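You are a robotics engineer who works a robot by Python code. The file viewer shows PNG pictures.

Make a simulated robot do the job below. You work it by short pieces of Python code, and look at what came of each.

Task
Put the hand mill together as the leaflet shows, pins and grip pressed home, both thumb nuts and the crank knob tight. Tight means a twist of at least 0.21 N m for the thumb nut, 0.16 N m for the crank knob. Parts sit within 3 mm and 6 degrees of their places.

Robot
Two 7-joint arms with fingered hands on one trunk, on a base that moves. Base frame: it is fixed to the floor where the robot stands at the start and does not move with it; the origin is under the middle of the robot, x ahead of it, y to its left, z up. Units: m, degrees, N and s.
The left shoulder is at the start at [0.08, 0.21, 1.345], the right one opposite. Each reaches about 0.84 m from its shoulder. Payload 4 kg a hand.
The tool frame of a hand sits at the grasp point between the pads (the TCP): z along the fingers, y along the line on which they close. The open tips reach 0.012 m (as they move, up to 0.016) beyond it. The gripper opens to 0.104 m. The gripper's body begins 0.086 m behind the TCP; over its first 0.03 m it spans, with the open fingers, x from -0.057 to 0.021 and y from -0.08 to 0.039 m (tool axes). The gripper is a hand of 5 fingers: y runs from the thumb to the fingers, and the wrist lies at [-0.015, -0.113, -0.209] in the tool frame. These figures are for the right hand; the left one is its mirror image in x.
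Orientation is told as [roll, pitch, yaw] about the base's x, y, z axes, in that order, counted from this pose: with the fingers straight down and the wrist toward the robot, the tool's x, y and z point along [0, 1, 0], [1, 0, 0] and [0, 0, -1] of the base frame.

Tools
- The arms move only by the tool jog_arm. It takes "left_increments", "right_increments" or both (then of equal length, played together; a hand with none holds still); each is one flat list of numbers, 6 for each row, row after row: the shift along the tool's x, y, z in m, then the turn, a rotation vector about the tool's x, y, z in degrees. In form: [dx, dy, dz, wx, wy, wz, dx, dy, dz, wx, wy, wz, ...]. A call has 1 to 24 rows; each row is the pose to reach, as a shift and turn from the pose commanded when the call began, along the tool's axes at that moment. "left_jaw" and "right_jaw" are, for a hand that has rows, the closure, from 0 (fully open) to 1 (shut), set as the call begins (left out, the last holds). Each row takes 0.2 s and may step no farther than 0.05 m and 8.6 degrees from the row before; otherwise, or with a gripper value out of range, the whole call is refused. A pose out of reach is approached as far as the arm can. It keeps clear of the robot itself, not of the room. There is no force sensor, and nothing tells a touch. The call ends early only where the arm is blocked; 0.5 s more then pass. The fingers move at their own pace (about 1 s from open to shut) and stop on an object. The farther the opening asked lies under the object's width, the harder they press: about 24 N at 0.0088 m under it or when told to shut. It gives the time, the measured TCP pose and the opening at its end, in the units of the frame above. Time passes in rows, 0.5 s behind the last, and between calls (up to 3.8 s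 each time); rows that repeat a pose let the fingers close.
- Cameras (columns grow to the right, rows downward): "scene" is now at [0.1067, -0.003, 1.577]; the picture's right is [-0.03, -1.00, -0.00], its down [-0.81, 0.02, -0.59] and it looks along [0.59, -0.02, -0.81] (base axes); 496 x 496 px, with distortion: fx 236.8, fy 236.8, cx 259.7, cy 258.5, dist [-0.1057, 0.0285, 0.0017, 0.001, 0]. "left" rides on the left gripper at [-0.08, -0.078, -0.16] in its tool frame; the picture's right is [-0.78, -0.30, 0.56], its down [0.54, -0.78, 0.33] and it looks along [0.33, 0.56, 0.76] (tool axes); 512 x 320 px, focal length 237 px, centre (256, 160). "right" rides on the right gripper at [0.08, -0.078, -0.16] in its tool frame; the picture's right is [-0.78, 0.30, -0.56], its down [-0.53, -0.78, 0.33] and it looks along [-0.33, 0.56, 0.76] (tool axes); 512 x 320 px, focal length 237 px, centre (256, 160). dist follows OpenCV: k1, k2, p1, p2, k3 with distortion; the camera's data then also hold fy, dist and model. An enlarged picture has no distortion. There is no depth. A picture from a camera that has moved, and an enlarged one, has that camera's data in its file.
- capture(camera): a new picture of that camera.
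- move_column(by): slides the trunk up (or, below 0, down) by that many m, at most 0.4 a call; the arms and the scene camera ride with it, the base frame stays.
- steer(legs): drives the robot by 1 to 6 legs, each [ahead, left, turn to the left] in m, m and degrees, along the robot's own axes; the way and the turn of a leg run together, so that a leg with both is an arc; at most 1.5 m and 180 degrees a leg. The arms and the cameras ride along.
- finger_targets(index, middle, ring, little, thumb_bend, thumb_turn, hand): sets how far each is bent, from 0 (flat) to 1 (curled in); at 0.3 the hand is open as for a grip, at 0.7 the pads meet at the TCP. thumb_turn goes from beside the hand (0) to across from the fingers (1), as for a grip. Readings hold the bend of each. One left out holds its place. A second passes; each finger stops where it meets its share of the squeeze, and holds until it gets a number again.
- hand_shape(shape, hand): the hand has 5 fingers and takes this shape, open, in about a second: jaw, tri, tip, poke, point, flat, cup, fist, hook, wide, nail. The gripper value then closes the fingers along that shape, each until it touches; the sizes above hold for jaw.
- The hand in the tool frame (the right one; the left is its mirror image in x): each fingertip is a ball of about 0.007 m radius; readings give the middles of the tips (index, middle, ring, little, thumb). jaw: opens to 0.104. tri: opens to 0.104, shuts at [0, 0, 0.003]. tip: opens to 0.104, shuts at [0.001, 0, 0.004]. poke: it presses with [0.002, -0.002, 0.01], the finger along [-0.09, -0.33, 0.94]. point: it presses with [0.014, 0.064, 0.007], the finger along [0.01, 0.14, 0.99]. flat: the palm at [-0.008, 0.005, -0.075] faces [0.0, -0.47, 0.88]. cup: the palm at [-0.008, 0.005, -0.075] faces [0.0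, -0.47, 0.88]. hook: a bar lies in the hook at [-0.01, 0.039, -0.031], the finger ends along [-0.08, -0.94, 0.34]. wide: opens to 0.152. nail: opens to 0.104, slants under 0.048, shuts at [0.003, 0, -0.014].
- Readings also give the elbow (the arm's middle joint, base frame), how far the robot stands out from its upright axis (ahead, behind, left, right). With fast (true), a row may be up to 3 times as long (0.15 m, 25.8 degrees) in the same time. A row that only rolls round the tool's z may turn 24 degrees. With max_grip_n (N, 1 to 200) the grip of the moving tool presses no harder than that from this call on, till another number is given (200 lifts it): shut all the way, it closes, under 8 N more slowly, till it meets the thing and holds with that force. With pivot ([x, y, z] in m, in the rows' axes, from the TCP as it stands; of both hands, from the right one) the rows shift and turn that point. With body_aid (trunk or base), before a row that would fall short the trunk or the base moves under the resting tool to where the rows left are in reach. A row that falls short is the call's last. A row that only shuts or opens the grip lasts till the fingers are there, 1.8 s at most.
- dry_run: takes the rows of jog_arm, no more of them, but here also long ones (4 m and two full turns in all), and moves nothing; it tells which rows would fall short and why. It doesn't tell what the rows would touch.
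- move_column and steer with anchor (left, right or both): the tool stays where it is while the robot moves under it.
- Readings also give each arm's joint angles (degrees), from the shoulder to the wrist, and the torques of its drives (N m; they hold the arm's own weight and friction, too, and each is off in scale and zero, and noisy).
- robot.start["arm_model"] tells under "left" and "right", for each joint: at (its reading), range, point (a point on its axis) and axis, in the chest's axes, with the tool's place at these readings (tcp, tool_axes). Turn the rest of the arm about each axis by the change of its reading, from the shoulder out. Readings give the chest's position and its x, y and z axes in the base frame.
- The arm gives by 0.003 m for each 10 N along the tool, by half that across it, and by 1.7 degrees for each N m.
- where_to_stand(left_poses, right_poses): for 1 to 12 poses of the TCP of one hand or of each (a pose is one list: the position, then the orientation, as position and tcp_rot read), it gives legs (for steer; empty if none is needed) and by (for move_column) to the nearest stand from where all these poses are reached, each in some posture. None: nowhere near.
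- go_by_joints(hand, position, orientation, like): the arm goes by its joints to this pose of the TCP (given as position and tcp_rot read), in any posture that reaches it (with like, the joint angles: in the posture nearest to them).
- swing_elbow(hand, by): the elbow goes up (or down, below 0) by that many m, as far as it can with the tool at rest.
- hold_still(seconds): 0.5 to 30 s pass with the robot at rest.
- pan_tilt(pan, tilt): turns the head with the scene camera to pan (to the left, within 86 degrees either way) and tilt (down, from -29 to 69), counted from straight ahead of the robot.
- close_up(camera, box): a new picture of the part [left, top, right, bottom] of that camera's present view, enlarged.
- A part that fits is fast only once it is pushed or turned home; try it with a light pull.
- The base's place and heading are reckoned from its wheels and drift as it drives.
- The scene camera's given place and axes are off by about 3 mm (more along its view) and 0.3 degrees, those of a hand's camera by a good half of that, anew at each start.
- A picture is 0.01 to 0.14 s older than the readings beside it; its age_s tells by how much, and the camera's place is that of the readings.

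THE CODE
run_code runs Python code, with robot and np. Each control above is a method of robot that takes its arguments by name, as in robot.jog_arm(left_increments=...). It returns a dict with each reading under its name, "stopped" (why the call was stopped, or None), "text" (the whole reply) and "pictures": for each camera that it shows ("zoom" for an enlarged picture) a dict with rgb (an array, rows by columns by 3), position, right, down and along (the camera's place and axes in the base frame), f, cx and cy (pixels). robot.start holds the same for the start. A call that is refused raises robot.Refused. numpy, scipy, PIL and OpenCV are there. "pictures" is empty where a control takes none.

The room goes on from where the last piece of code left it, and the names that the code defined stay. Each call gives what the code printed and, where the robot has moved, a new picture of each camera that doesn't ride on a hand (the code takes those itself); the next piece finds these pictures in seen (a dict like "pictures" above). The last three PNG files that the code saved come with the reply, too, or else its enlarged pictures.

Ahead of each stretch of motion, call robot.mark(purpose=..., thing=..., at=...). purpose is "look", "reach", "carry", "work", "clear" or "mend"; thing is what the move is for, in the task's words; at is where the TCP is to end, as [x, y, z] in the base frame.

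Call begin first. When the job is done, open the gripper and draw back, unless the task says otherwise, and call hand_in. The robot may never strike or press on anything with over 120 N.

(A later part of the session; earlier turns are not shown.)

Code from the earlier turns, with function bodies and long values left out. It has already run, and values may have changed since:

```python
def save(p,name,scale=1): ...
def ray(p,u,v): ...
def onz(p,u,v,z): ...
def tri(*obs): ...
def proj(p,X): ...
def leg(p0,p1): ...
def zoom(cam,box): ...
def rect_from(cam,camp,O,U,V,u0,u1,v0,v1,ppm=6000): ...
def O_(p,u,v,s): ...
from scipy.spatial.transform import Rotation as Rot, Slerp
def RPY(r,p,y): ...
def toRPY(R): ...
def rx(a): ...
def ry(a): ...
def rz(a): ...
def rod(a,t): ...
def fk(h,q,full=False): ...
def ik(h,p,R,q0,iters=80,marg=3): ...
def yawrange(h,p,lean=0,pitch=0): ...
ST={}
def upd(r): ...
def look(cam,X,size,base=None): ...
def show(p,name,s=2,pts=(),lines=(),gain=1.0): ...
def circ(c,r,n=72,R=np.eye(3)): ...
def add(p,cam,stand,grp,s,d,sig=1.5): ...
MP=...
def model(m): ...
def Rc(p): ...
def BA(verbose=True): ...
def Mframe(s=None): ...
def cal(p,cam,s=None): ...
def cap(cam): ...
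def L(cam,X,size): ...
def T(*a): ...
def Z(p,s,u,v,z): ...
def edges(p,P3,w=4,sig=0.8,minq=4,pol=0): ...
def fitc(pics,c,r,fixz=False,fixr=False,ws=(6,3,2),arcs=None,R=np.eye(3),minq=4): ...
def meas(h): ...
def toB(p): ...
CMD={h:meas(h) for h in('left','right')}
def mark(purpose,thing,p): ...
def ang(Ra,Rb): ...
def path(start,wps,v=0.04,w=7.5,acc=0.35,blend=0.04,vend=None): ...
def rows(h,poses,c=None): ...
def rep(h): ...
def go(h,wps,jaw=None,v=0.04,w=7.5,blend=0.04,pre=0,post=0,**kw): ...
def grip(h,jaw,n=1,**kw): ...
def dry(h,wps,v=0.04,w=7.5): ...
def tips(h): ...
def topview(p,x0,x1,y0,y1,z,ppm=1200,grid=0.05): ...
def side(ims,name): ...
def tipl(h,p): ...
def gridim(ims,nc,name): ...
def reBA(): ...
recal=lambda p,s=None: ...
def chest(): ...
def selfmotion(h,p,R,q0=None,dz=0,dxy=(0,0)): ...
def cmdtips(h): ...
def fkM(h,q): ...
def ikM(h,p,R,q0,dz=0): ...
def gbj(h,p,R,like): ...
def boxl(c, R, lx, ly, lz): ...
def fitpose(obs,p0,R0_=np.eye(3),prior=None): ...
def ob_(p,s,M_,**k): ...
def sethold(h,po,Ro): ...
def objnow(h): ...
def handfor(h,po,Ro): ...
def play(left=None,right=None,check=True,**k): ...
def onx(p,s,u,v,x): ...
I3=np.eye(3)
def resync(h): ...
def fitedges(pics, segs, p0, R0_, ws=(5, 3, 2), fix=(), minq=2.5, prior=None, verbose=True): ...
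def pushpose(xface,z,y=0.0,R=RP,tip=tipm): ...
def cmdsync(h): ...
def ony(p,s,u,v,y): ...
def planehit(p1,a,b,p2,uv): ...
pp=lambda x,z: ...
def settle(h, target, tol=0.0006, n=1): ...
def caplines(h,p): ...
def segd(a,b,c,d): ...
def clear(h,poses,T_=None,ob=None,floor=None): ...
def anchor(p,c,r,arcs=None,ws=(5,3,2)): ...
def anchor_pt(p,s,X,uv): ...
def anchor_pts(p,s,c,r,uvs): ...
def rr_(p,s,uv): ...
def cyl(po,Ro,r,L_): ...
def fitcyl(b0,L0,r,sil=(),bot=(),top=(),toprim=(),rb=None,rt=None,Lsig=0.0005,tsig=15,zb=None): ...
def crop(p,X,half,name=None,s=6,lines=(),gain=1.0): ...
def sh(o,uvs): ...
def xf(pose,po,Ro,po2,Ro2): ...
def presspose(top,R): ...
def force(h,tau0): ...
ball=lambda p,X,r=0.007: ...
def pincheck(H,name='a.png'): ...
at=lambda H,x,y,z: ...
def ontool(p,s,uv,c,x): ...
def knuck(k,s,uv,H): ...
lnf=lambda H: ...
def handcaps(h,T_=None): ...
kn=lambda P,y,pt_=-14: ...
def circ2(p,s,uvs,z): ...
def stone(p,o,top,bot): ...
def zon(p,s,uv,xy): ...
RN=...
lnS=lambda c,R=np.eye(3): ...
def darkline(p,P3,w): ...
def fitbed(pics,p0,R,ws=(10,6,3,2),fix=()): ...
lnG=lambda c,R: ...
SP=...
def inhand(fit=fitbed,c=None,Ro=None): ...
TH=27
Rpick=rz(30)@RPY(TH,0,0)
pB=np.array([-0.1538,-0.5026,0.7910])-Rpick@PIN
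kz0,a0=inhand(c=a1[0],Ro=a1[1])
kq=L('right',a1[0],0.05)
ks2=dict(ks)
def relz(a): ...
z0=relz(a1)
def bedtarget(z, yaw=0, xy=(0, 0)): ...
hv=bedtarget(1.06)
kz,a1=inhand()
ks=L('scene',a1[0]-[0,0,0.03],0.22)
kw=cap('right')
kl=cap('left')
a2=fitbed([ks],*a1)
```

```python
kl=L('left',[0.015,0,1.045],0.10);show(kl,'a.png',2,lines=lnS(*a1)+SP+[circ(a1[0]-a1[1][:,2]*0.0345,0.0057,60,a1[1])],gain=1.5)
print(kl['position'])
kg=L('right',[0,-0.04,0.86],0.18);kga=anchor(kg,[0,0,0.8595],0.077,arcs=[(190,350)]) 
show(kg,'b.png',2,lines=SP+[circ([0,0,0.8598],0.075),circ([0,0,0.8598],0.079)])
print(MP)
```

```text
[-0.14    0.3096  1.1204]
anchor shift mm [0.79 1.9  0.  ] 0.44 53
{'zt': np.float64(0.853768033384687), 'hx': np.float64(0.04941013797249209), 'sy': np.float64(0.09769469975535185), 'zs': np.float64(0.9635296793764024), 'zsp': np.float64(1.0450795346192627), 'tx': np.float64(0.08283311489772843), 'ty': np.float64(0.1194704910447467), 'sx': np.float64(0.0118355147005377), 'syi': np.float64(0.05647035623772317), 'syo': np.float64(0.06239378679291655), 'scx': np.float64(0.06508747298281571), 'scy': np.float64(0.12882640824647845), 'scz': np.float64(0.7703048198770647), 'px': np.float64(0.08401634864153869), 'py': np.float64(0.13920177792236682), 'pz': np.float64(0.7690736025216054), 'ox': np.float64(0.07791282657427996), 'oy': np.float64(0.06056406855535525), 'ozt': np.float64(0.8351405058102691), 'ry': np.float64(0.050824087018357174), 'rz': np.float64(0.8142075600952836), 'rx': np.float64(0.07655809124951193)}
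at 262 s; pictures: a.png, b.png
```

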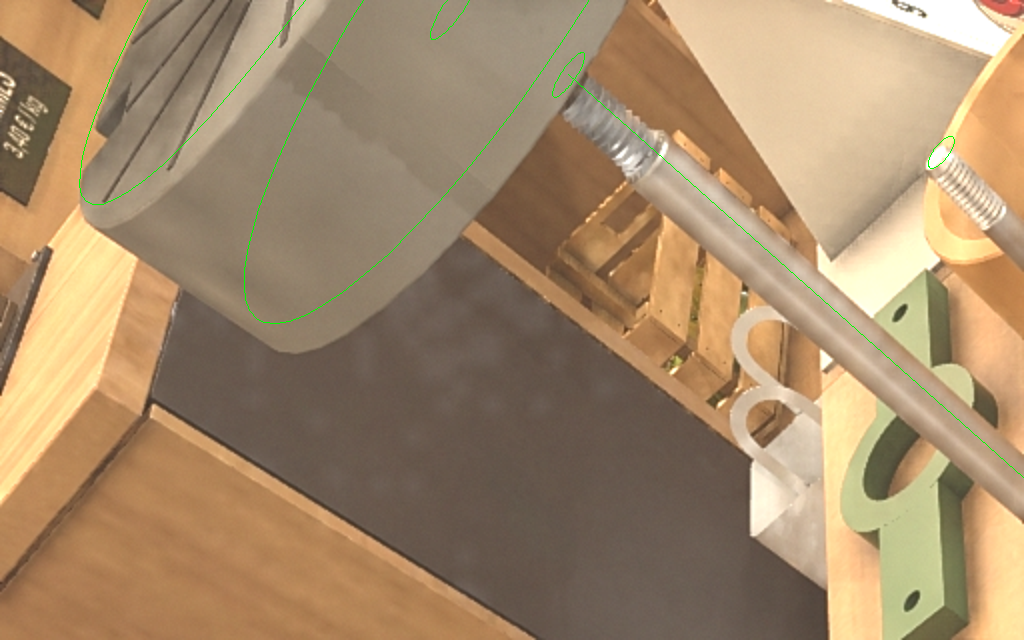

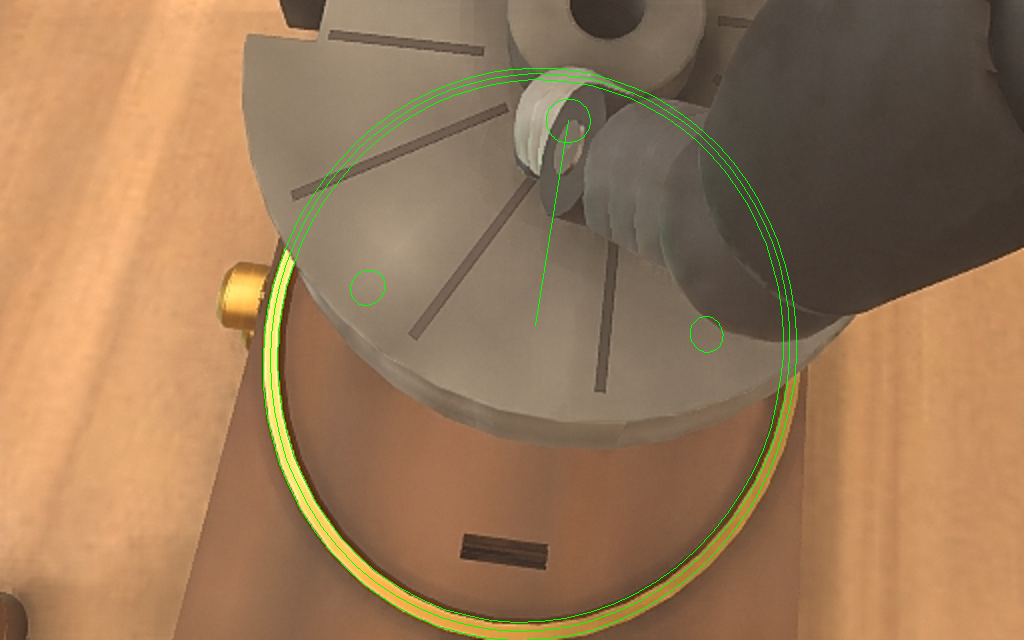

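```python
def hray(p,s,uv):
    o,d=rr_(p,s,uv);d2=d[:2]/np.linalg.norm(d[:2]);return o[:2],d2
def lat(p,s,uv,c):
    o,d=hray(p,s,uv);v=np.array(c[:2])-o;return d[0]*v[1]-d[1]*v[0]
# spindle edges in the left zoom
for uv in[(668,137),(636,186),(850,288),(822,326),(585,80),(565,112)]: print(uv,round(lat(kl,2,uv,[0,0])*1000,2),np.round(zon(kl,2,uv,[0,0]),4))
for uv in[(100,231),(180,286),(270,346)]: print('rim',uv,round(lat(kl,2,uv,[0,0])*1000,2),np.round(zon(kl,2,uv,[0.047,0.03]),4))
print(hray(kl,2,(180,286)))
crop(kl,[0,0,1.035],60,'a.png',8)
crop(kl,[0.05,0.03,1.07],80,'b.png',6,gain=1.5)
# rim radius in the hand camera, same scale as the groove fit
c,R=a1;top=c-R[:,2]*0.0122
E=edges(kz,circ(top,0.0545,120,R),4)
rr=[]
for i,pt,nn in E:
    o,d=rr_(kz,1,pt);t=(top-o)@R[:,2]/(d@R[:,2]);rr.append((i*3,round(np.linalg.norm(o+t*d-top)*1000,1)))
print(rr)
```

```text
(668, 137) 3.04 [-0.0028 -0.0012  1.0298]
(636, 186) -6.09 [0.0055 0.0026 1.0295]
(850, 288) 4.63 [-0.0042 -0.0019  0.995 ]
(822, 326) -3.45 [0.0031 0.0015 0.9949]
(585, 80) 1.06 [-0.001  -0.0004  1.043 ]
(565, 112) -4.6 [0.0042 0.002  1.0427]
rim (100, 231) -59.6 [0.0502 0.0322 1.0807]
rim (180, 286) -59.78 [0.0503 0.0323 1.0704]
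rim (270, 346) -59.76 [0.0503 0.0323 1.058 ]
(array([-0.14  ,  0.3096]), array([ 0.5659, -0.8245]))
crop origin 2031 29 scale 8
crop origin 81 353 scale 6
[(33, np.float64(54.2)), (36, np.float64(52.3)), (39, np.float64(56.2)), (42, np.float64(56.7)), (45, np.float64(53.7)), (48, np.float64(53.4)), (51, np.float64(54.5)), (54, np.float64(56.8)), (63, np.float64(56.0)), (66, np.float64(52.1)), (69, np.float64(53.5)), (72, np.float64(56.8)), (75, np.float64(54.3)), (78, np.float64(54.1)), (81, np.float64(54.0)), (84, np.float64(54.0)), (87, np.float64(54.1)), (90, np.float64(54.1)), (93, np.float64(54.0)), (96, np.float64(54.0)), (99, np.float64(54.0)), (102, np.float64(54.2)), (105, np.float64(54.3)), (108, np.float64(54.2)), (111, np.float64(54.2)), (114, np.float64(54.2)), (117, np.float64(54.3)), (120, np.float64(54.2)), (123, np.float64(54.0)), (126, np.float64(54.0)), (129, np.float64(54.0)), (132, np.float64(54.3)), (135, np.float64(54.2)), (138, np.float64(54.0)), (141, np.float64(54.3)), (144, np.float64(54.3)), (147, np.float64(54.4)), (150, np.float64(54.2)), (153, np.float64(54.4)), (156, np.float64(54.2)), (159, np.float64(54.2)), (162, np.float64(54.2)), (165, np.float64(54.2)), (168, np.float64(54.4)), (171, np.float64(54.4)), (174, np.float64(53.2)), (177, np.float64(53.0)), (186, np.float64(54.5)), (189, np.float64(54.7)), (192, np.float64(54.5)), (195, np.float64(54.6)), (198, np.float64(54.6)), (201, np.float64(54.6)), (204, np.float64(54.6)), (207, np.float64(54.5)), (210, np.float64(54.6)), (213, np.float64(54.6)), (216, np.float64(54.8)), (219, np.float64(55.3)), (222, np.float64(54.7)), (225, np.float64(55.1)), (228, np.float64(55.5)), (231, np.float64(54.6)), (234, np.float64(55.9)), (237, np.float64(55.2)), (240, np.float64(54.8)), (243, np.float64(55.8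)), (246, np.float64(55.1)), (249, np.float64(54.5)), (252, np.float64(54.5)), (255, np.float64(54.5)), (258, np.float64(54.4)), (261, np.float64(54.5)), (264, np.float64(54.3)), (267, np.float64(54.5)), (270, np.float64(54.6)), (273, np.float64(54.6)), (276, np.float64(54.3)), (279, np.float64(54.5)), (282, np.float64(54.6)), (285, np.float64(54.6)), (288, np.float64(54.6)), (291, np.float64(54.4)), (294, np.float64(54.5)), (297, np.float64(55.9)), (300, np.float64(55.9)), (303, np.float64(55.7)), (306, np.float64(55.5)), (309, np.float64(53.1)), (312, np.float64(53.4)), (315, np.float64(54.5)), (318, np.float64(55.8)), (321, np.float64(56.0))]
at 262 s; pictures: a.png, b.png
```

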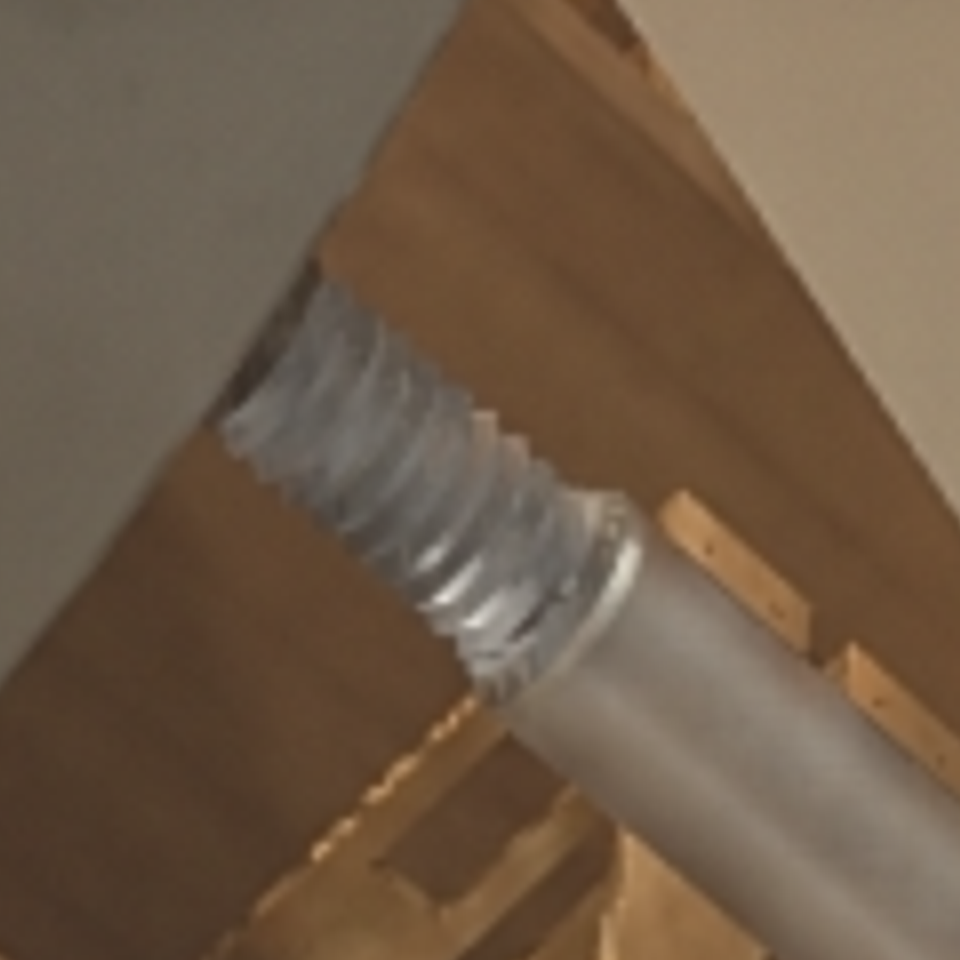

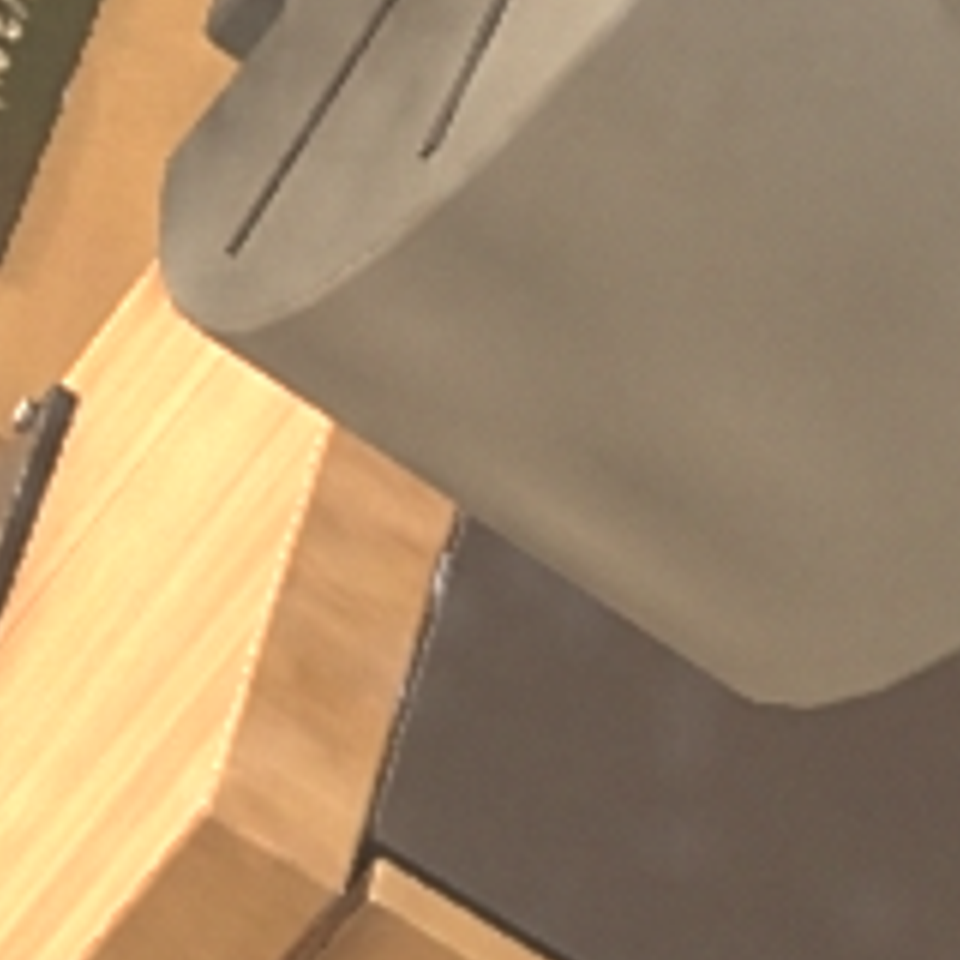

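```python
for uv in[(645,540),(960,808),(505,725),(760,960),(325,275),(222,425)]: print(uv,round(lat(kl,8,(uv[0]+2031,uv[1]+29),[0,0])*1000,2))
n_=[Z(ks,2,u,v,1.0802+dz) for u,v,dz in[(470,320,0.0008),(517,319,0.0008),(475,603,-0.0008),(529,600,-0.0008)]]
d_=(n_[0]+n_[1]-n_[2]-n_[3]);yawN=np.degrees(np.arctan2(d_[1],d_[0]));print('notch dir',yawN,np.round(n_,4))
def axR(ax,ay,yaw=0): return Rot.from_rotvec(np.radians([-ay,ax,0])).as_matrix()@rz(yaw)
tg=xf(CMD['right'],np.array([0.0036,0.0021,1.0925]),axR(-1.1,1.2,yawN),[0,0,1.048+0.0345],I3)
go('right',[tg],v=0.012)
kz,a1=inhand();ks=L('scene',a1[0]-[0,0,0.03],0.22);a2=fitbed([ks],*a1)
kl=L('left',[0.015,0,1.04],0.10);show(kl,'a.png',2,lines=SP,gain=1.5);show(ks,'b.png',2,lines=lnG(*a2)+SP)
```

```text
(645, 540) 2.54
(960, 808) 2.97
(505, 725) -6.59
(760, 960) -7.08
(325, 275) 1.93
(222, 425) -4.94
notch dir 1.8119607891950251 [[ 0.0476  0.0083  1.081 ]
 [ 0.0478 -0.0026  1.081 ]
 [-0.0404  0.0059  1.0794]
 [-0.0397 -0.0057  1.0794]]
R [ 0.0019 -0.0016  1.0864] [30.5 -0.7 76.9] err mm [ 0.6 -1.   0.7] deg [-0.1  0.3  0.2] w 0.0195 elb [-0.16 -0.29  1.17]
fit [-0.0024 -0.0015  1.0848] [0.98 0.49 0.06] axis [ 0.49 -0.06] med 0.24 213
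t 263.3 rel [-4.3  0.1 -1.6] 0.0195
fit [-0.0004 -0.0014  1.0815] [ 1.25  0.21 -0.34] axis [0.21 0.34] med 0.27 240
at 263 s; pictures: scene, a.png, b.png
```

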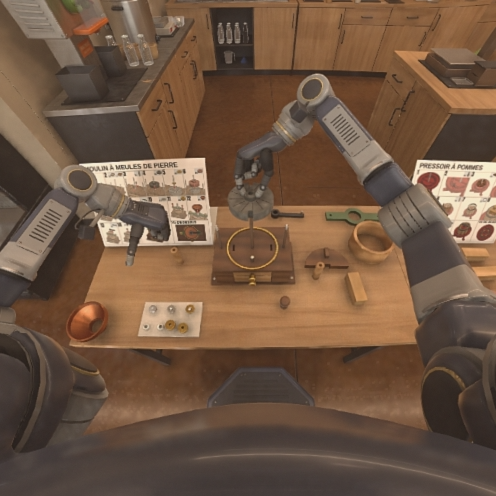

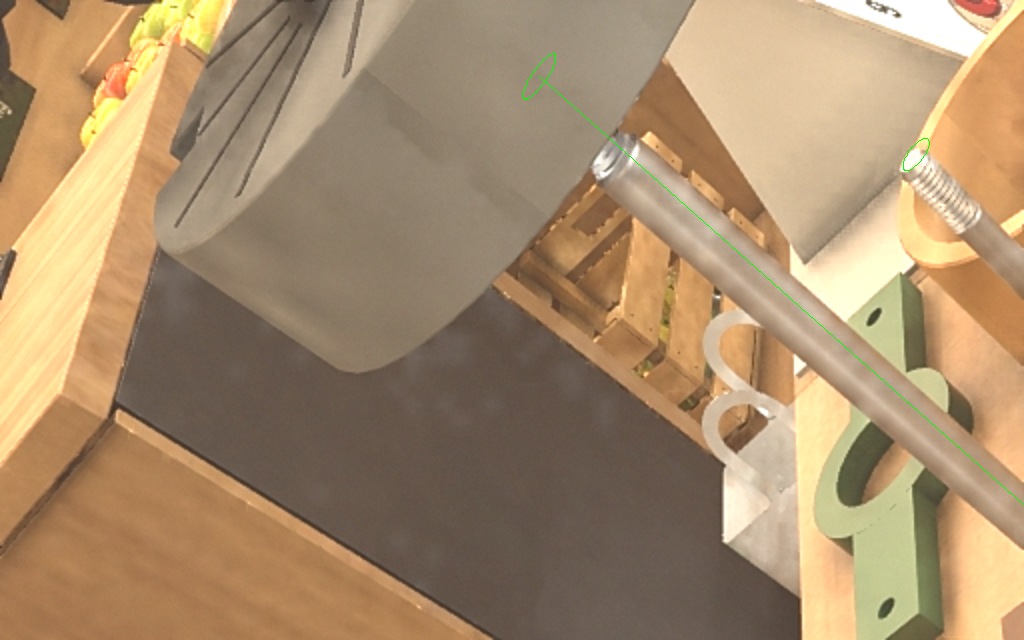

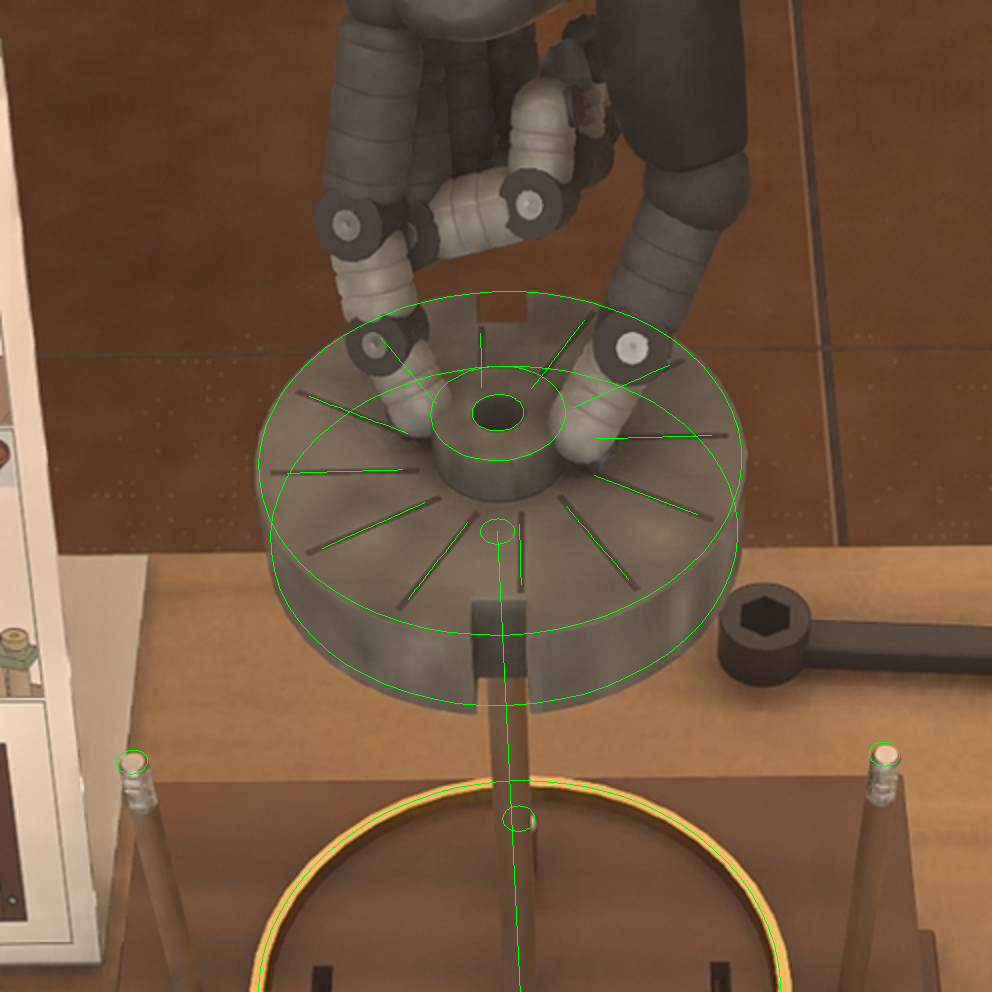

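```python
def linefit(p,P0,P1,w=5):
    P=np.array(P0)+np.linspace(0,1,30)[:,None]*(np.array(P1)-P0);E=edges(p,P,w,minq=2)
    return E
def silh(p,c,r,z0,z1,side,w=5):
    # lateral position (m, + = to the camera's left) of a vertical cylinder's outline near the expected place
    o=p['position'][:2];v=np.array(c[:2])-o;D=np.linalg.norm(v);u=v/D;n=np.array([-u[1],u[0]]);a=np.arcsin(r/D)
    t=np.array(c[:2])+side*r*(n*np.cos(a)-side*u*np.sin(a))
    E=linefit(p,[*t,z0],[*t,z1],w);ls=[-lat(p,1,pt,c) for i,pt,nn in E]
    return np.median(ls),np.std(ls),len(ls)
for nm,p,zz,cs in(('left',kl,(0.99,1.025),(0.002,0.001)),('scene',ks,(0.93,0.985),(0,-0.0008))):
    l=silh(p,cs,0.005,*zz,1,4);r=silh(p,cs,0.005,*zz,-1,4);print(nm,'spindle',np.round(l,5),np.round(r,5),'mid',(l[0]+r[0])/2)
print('left rim',silh(kl,[0,0],0.0543,1.05,1.068,1,10))
print('scene rim',silh(ks,[0,-0.001],0.0543,1.05,1.068,1,5),silh(ks,[0,-0.001],0.0543,1.05,1.068,-1,5))
```

```text
left spindle [ 0.0045  0.0003 30.    ] [-0.0054  0.0004 30.    ] mid -0.00046223304674692517
scene spindle [ 0.0055  0.0001 30.    ] [-0.0043  0.0004 29.    ] mid 0.0005844981635375777
left rim (np.float64(0.05371395448836707), np.float64(6.539373532211596e-05), 30)
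scene rim (np.float64(0.05457843575981189), np.float64(0.0005808605534751839), 30) (np.float64(-0.055321067546752006), np.float64(0.0005265385184165301), 30)
at 263 s; pictures: none, as the robot has not moved
```

```python
p_,R_=CMD['right'];p_=p_+[0.0018,0.001,0]
go('right',[(p_+[0,0,-0.001],R_),(p_+[0,0,-0.010],R_)],v=0.006,blend=0)
kz,a1=inhand();ks=L('scene',a1[0]-[0,0,0.03],0.22);a2=fitbed([ks],*a1)
ok=(meas('right')[0][2]-CMD['right'][0][2])<0.003 and relz(a1)<0.0005
if ok:
    go('right',[(p_+[0,0,-0.045],R_)],v=0.012)
    kz,a1=inhand();ks=L('scene',a1[0]-[0,0,0.03],0.22);a2=fitbed([ks],*a1)
show(kz,'a.png',2,lines=lnS(*a1));show(ks,'b.png',2,lines=lnG(*a2)+SP)
```

```text
R [ 0.0028 -0.0004  1.0756] [30.5 -0.7 76.9] err mm [-0.3 -0.8 -0.1] deg [-0.1  0.3  0.2] w 0.0195 elb [-0.16 -0.29  1.17]
fit [-0.0011 -0.0002  1.0726] [1.13 0.23 0.33] axis [ 0.23 -0.33] med 0.25 215
t 264.6 rel [-4.   0.2 -3. ] 0.0195
fit [ 0.0003 -0.0002  1.071 ] [ 1.29 -0.18 -0.43] axis [-0.18  0.43] med 0.26 241
R [0.0047 0.0001 1.0408] [30.5 -0.7 76.9] err mm [ 1.6 -0.3  0.1] deg [-0.1  0.3  0.2] w 0.0195 elb [-0.17 -0.29  1.15]
fit [-0.0007 -0.0014  1.0412] [ 1.18 -0.6  -0.18] axis [-0.6   0.18] med 0.26 213
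t 266.1 rel [-5.5 -1.6  0.4] 0.0195
fit [ 0.0098 -0.0001  1.0281] [ 1.61 -0.37 -0.28] axis [-0.37  0.28] med 0.41 241
at 266 s; pictures: scene, a.png, b.png
```

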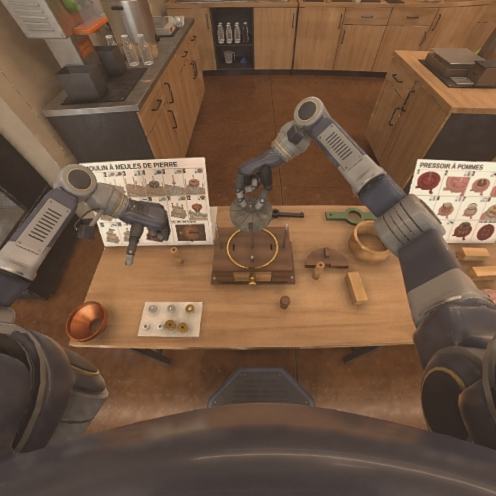

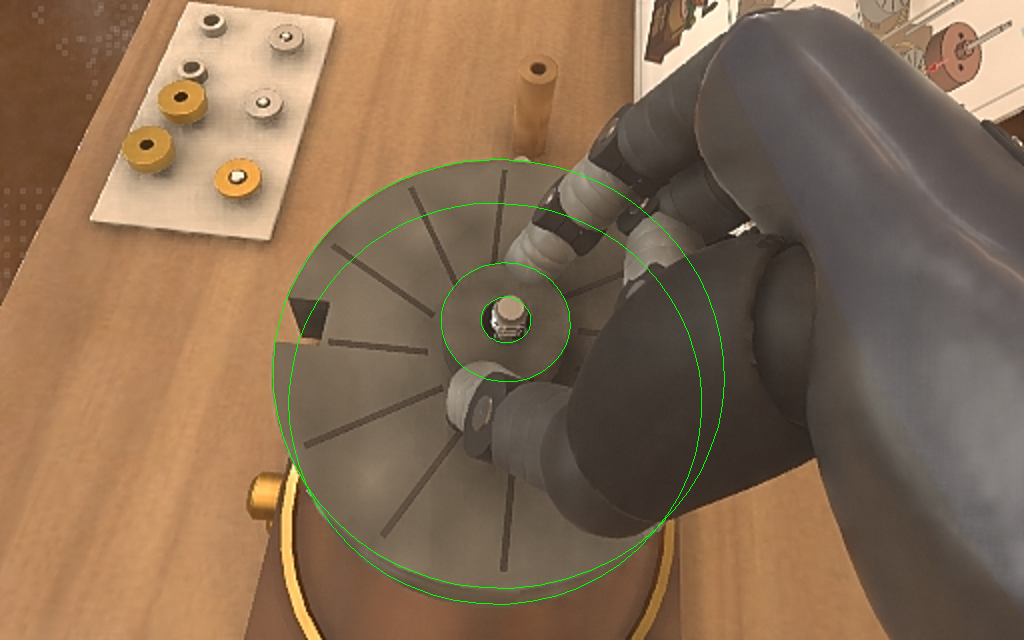

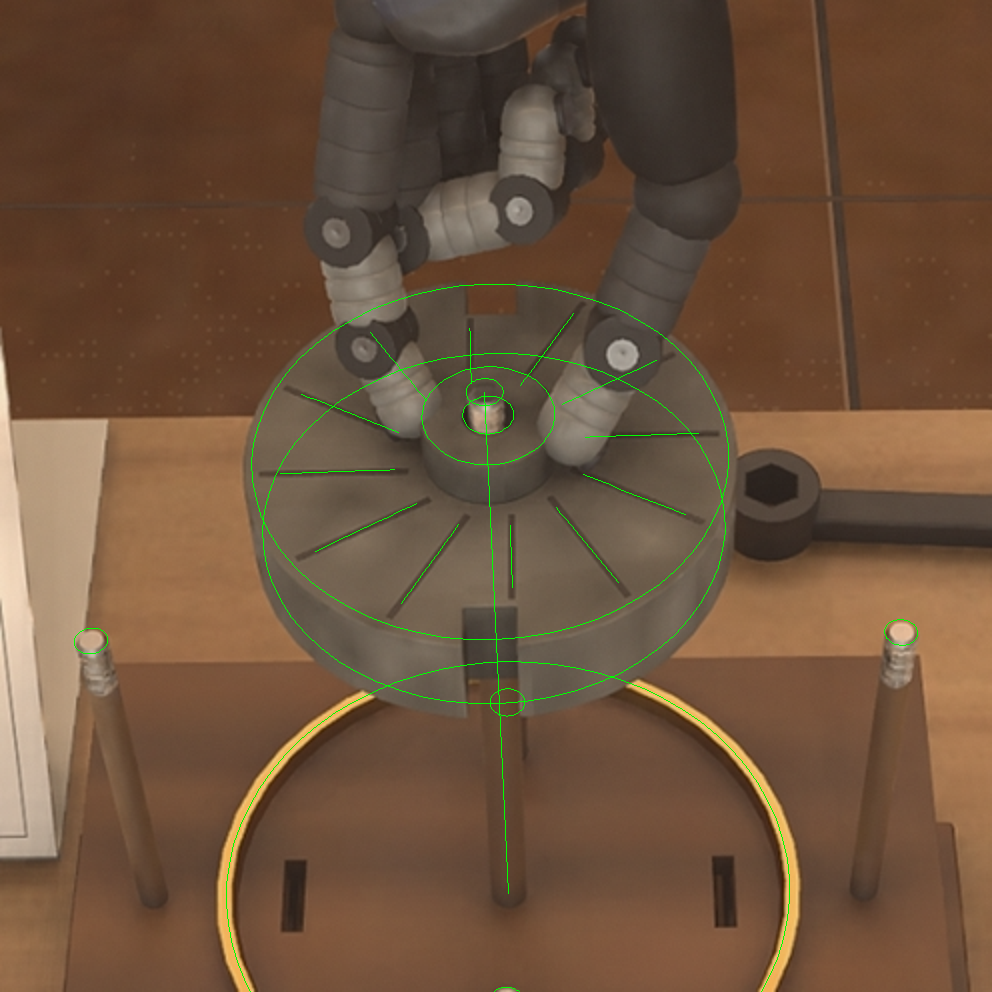

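```python
p_,R_=CMD['right']
print(clear('right',[(np.array([p_[0],p_[1],z]),R_) for z in np.arange(0.889,1.04,0.01)]))
go('right',[(np.array([p_[0],p_[1],0.9185]),R_)],v=0.025)
c0,Ro=objnow('right')
kz=L('right',c0,0.15);ks=L('scene',[0,0,0.89],0.16);kl=L('left',[0,0,0.88],0.16)
a1=fitbed([kz],c0,Ro);a2=fitbed([ks],*a1)
show(kz,'a.png',2,lines=SP[-2:]);show(ks,'b.png',2,lines=SP[-2:]);show(kl,'c.png',2,lines=SP[-2:])
```

```text
{'spindle': (0.0047, 'f0', 15), 'studL': (0.0604, 'f0', 0), 'studR': (0.0342, 'thumb', 2)}
R [0.0028 0.0004 0.9193] [30.5 -0.7 76.9] err mm [-0.3  0.   0.8] deg [-0.1  0.3  0.2] w 0.0195 elb [-0.18 -0.27  1.11]
fit [0.0002 0.0004 0.9166] [ 2.8  -1.05 -0.33] axis [-1.05  0.33] med 0.27 179
fit [-0.0112 -0.0007  0.9292] [ 2.55 -1.75 -1.17] axis [-1.75  1.16] med 0.43 211
at 268 s; pictures: scene, a.png, b.png, c.png
```

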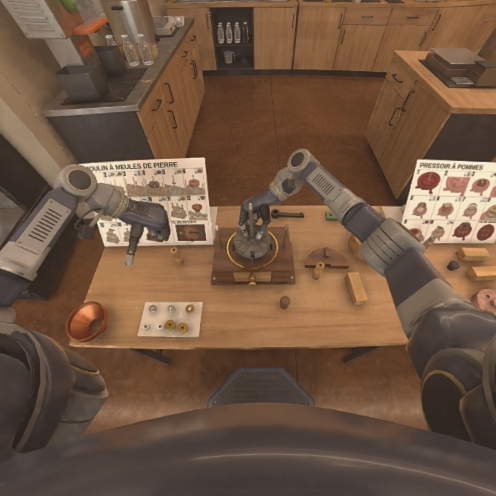

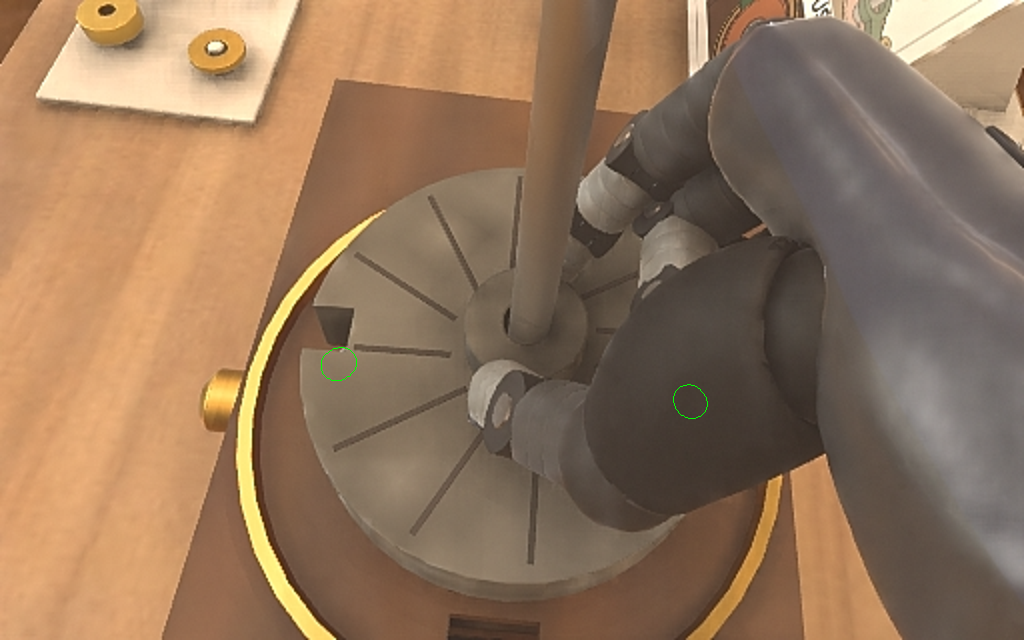

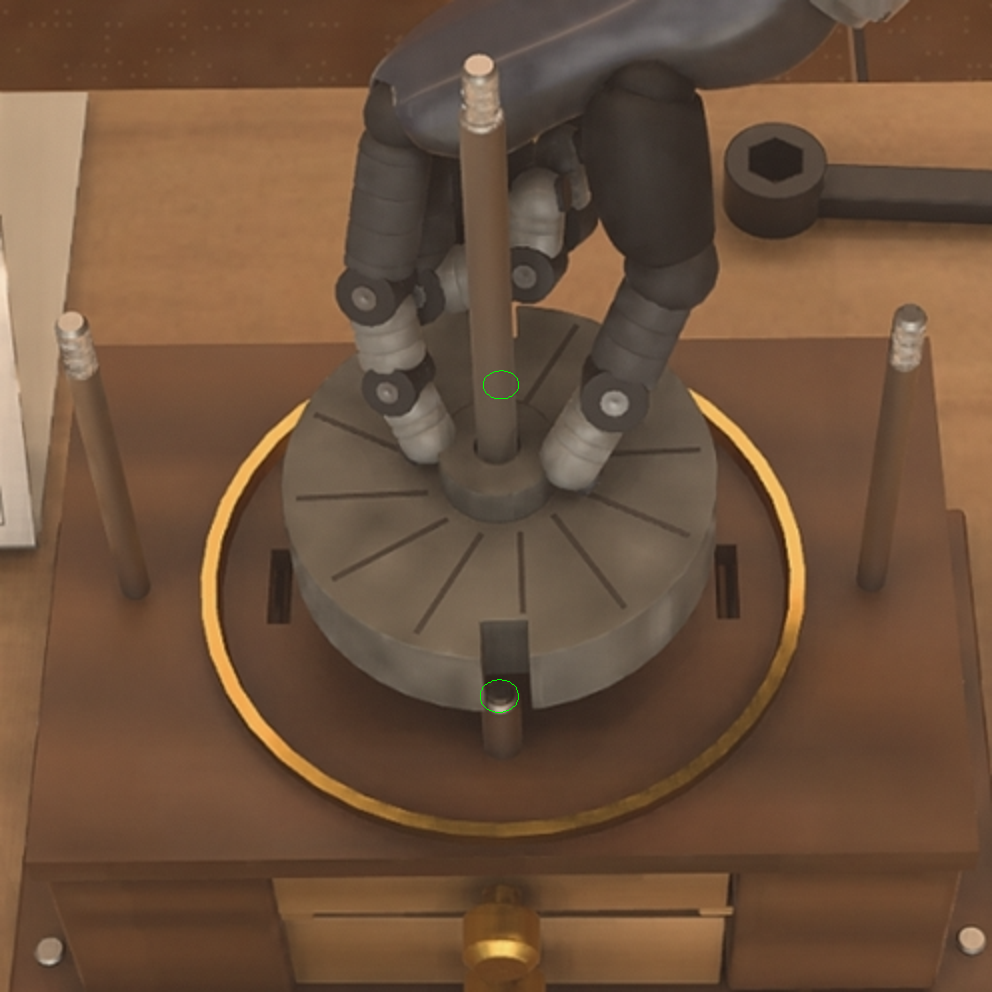

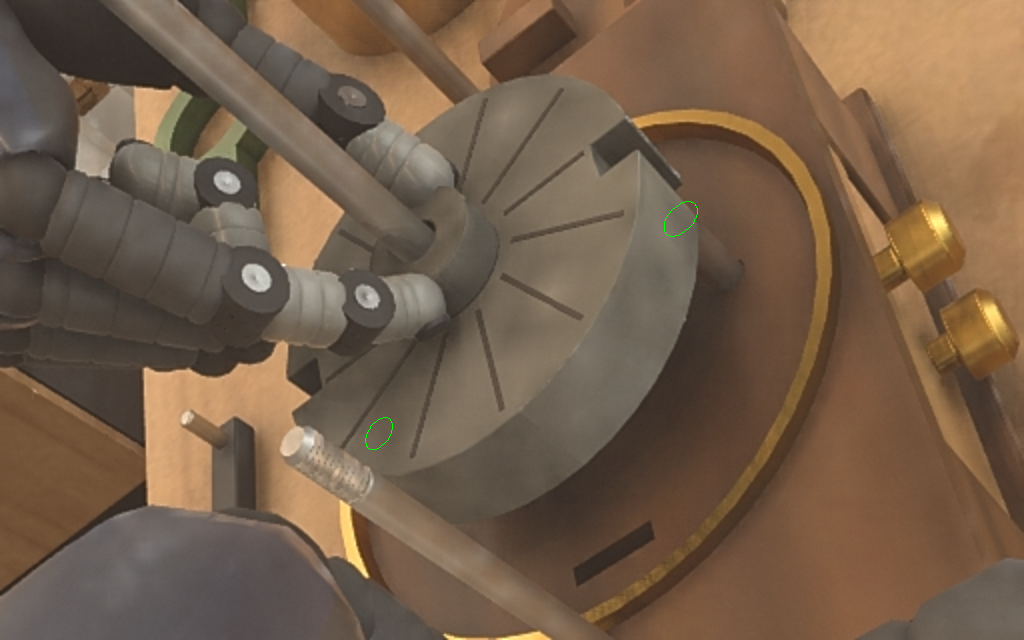

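```python
tg=xf(CMD['right'],np.array([0,0,0.9166]),rz(1.5),[0,0.0002,0.9135],I3)
go('right',[tg,(tg[0]+[0,0,-0.012],tg[1])],v=0.008,w=1,blend=0)
c0,Ro=objnow('right');kz=L('right',c0,0.15);a1=fitbed([kz],c0,Ro);print(relz(a1))
if a1[0][2]<0.905:
    go('right',[(tg[0]+[0,0,-0.0262],tg[1])],v=0.008)
    c0,Ro=objnow('right');kz=L('right',c0,0.15);a1=fitbed([kz],c0,Ro);print(relz(a1))
ks=L('scene',[0,0,0.87],0.16);kl=L('left',[0,0,0.87],0.16)
fin=lnS(np.array([0,0,0.8538+0.0345]))
show(ks,'b.png',2,lines=SP[-2:]+fin);show(kl,'c.png',2,lines=SP[-2:]+fin)
```

```text
R [0.003  0.0001 0.903 ] [30.5 -0.6 75.5] err mm [-0.1 -0.4 -0.4] deg [-0.2  0.3  0.3] w 0.0195 elb [-0.18 -0.27  1.1 ]
fit [-0.0006  0.0015  0.9002] [ 1.38 -0.72 -0.14] axis [-0.72  0.14] med 0.28 180
-0.0028336455380065795
R [0.0038 0.0005 0.8928] [30.6 -0.9 75.4] err mm [0.7 0.  3.6] deg [0.1 0.3 0.2] w 0.0194 elb [-0.18 -0.27  1.1 ]
fit [-0.001  -0.0006  0.8918] [ 1.92 -0.    1.25] axis [-0.   -1.25] med 0.3 183
-0.0009651871672056167
at 271 s; pictures: scene, b.png, c.png
```

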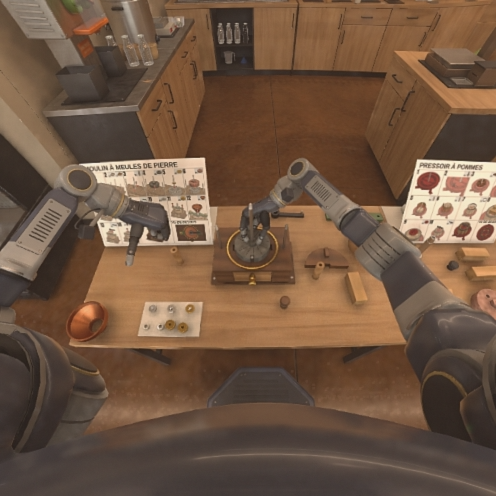

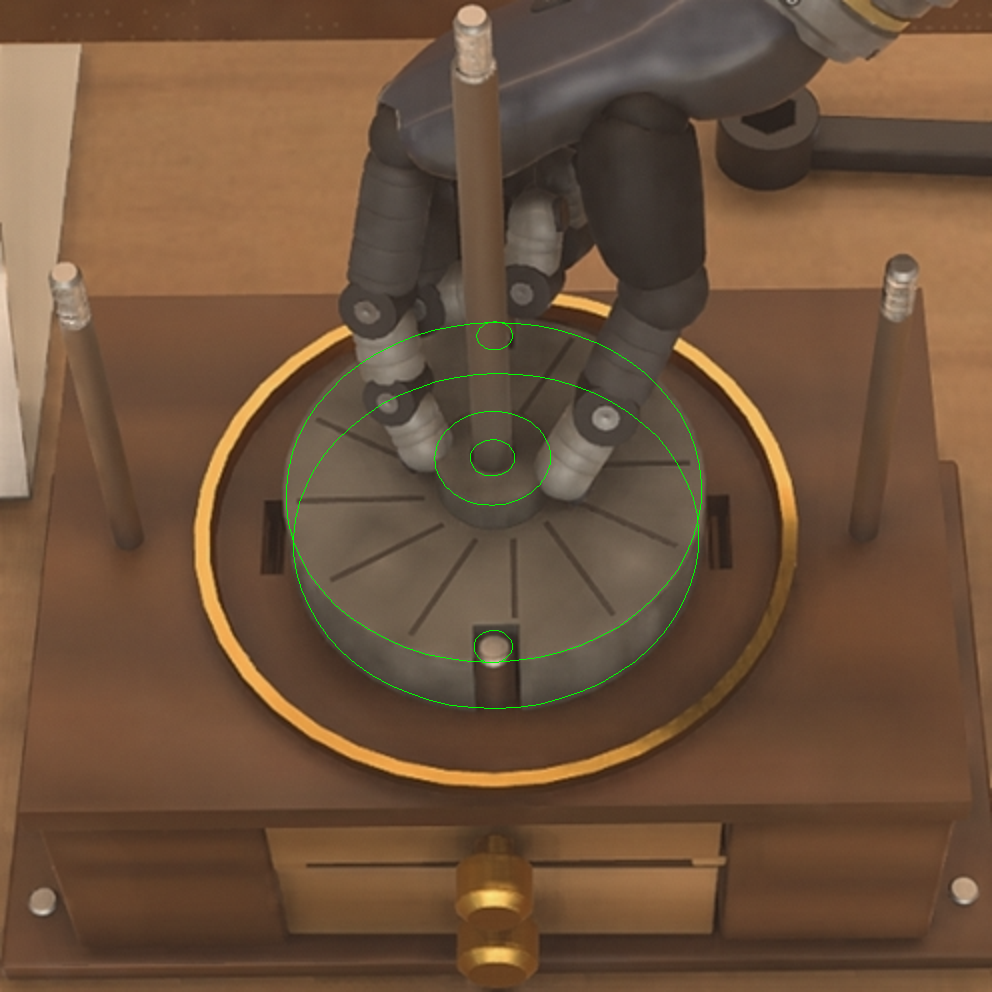

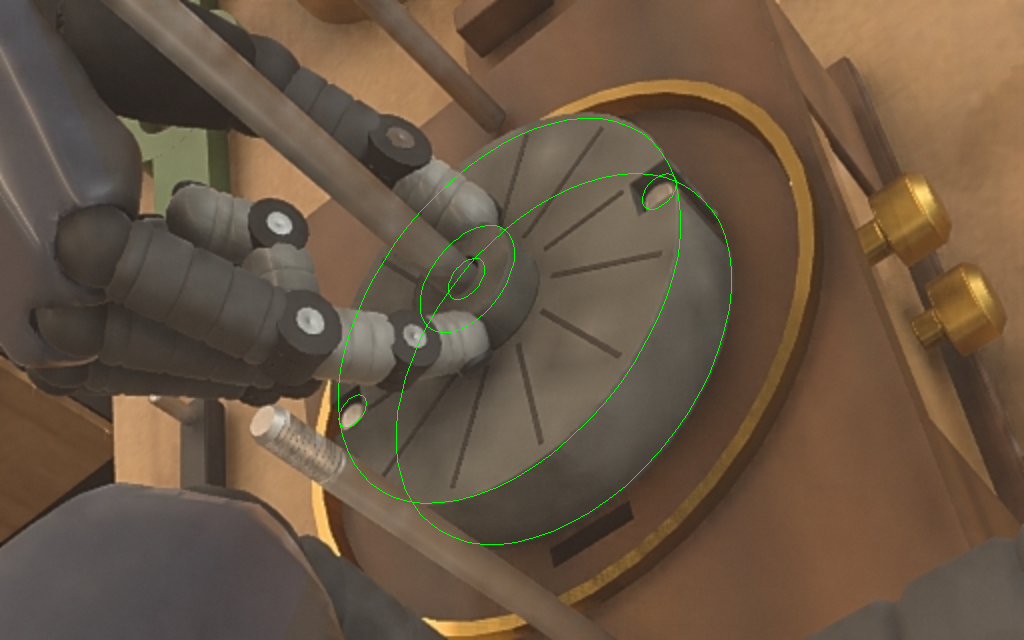

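```python
wb=np.array([-0.1706,0.194,0.773])
w_l=L('left',wb,0.06);w_s=L('scene',wb,0.06);w_r=L('right',wb,0.06)
crop(w_l,wb,110,'a.png',4);crop(w_s,wb,50,'b.png',8);crop(w_r,wb,50,'c.png',8)
p_,R_=CMD['right'];out=p_+[0.036,-0.009,0.02]
pR=np.array([RN[0],RN[1],0.803])
for yw in(-47,-77,-107):
    Rr_=rz(yw)@RPY(27,0,0)
    dry('right',[(out,R_),(out+[0,-0.02,0.10],R_),(np.array([-0.06,-0.3,1.0]),rz(30)@RPY(27,0,0)),(np.array([-0.15,-0.6,0.93]),rz(yw/2-15)@RPY(27,0,0)),(pR+[0,0,0.05],Rr_),(pR,Rr_)])
```

```text
crop origin 586 209 scale 4
crop origin 1640 1538 scale 8
crop origin 1655 868 scale 8
30 rows: right hand would fall short: row 23, 24 (row 23: joint 4 at its end (1 is at the shoulder); short by 0.017 m and 0.0 degrees; the last pose is in reach with the trunk moved by -0.05 m; with body_aid the robot looks for a place from which the rows are in reach)
right fingertips at the last pose, as now bent (base frame): [[0.857, 0.593, 0.799], [0.897, 0.604, 0.851], [0.911, 0.615, 0.849], [0.921, 0.623, 0.848], [0.882, 0.567, 0.8]]
32 rows: every row is in reach
right fingertips at the last pose, as now bent (base frame): [[0.864, 0.598, 0.799], [0.905, 0.588, 0.851], [0.921, 0.591, 0.849], [0.934, 0.593, 0.848], [0.872, 0.563, 0.8]]
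34 rows: right hand would fall short: row 22 (row 22: joint 4 at its end (1 is at the shoulder); short by 0.027 m and 289.0 degrees; another posture of the arm reaches the last pose; with body_aid the robot looks for a place from which the rows are in reach)
right fingertips at the last pose, as now bent (base frame): [[0.872, 0.599, 0.799], [0.902, 0.57, 0.851], [0.918, 0.564, 0.849], [0.931, 0.559, 0.848], [0.862, 0.564, 0.8]]
at 271 s; pictures: scene, a.png, b.png, c.png
```

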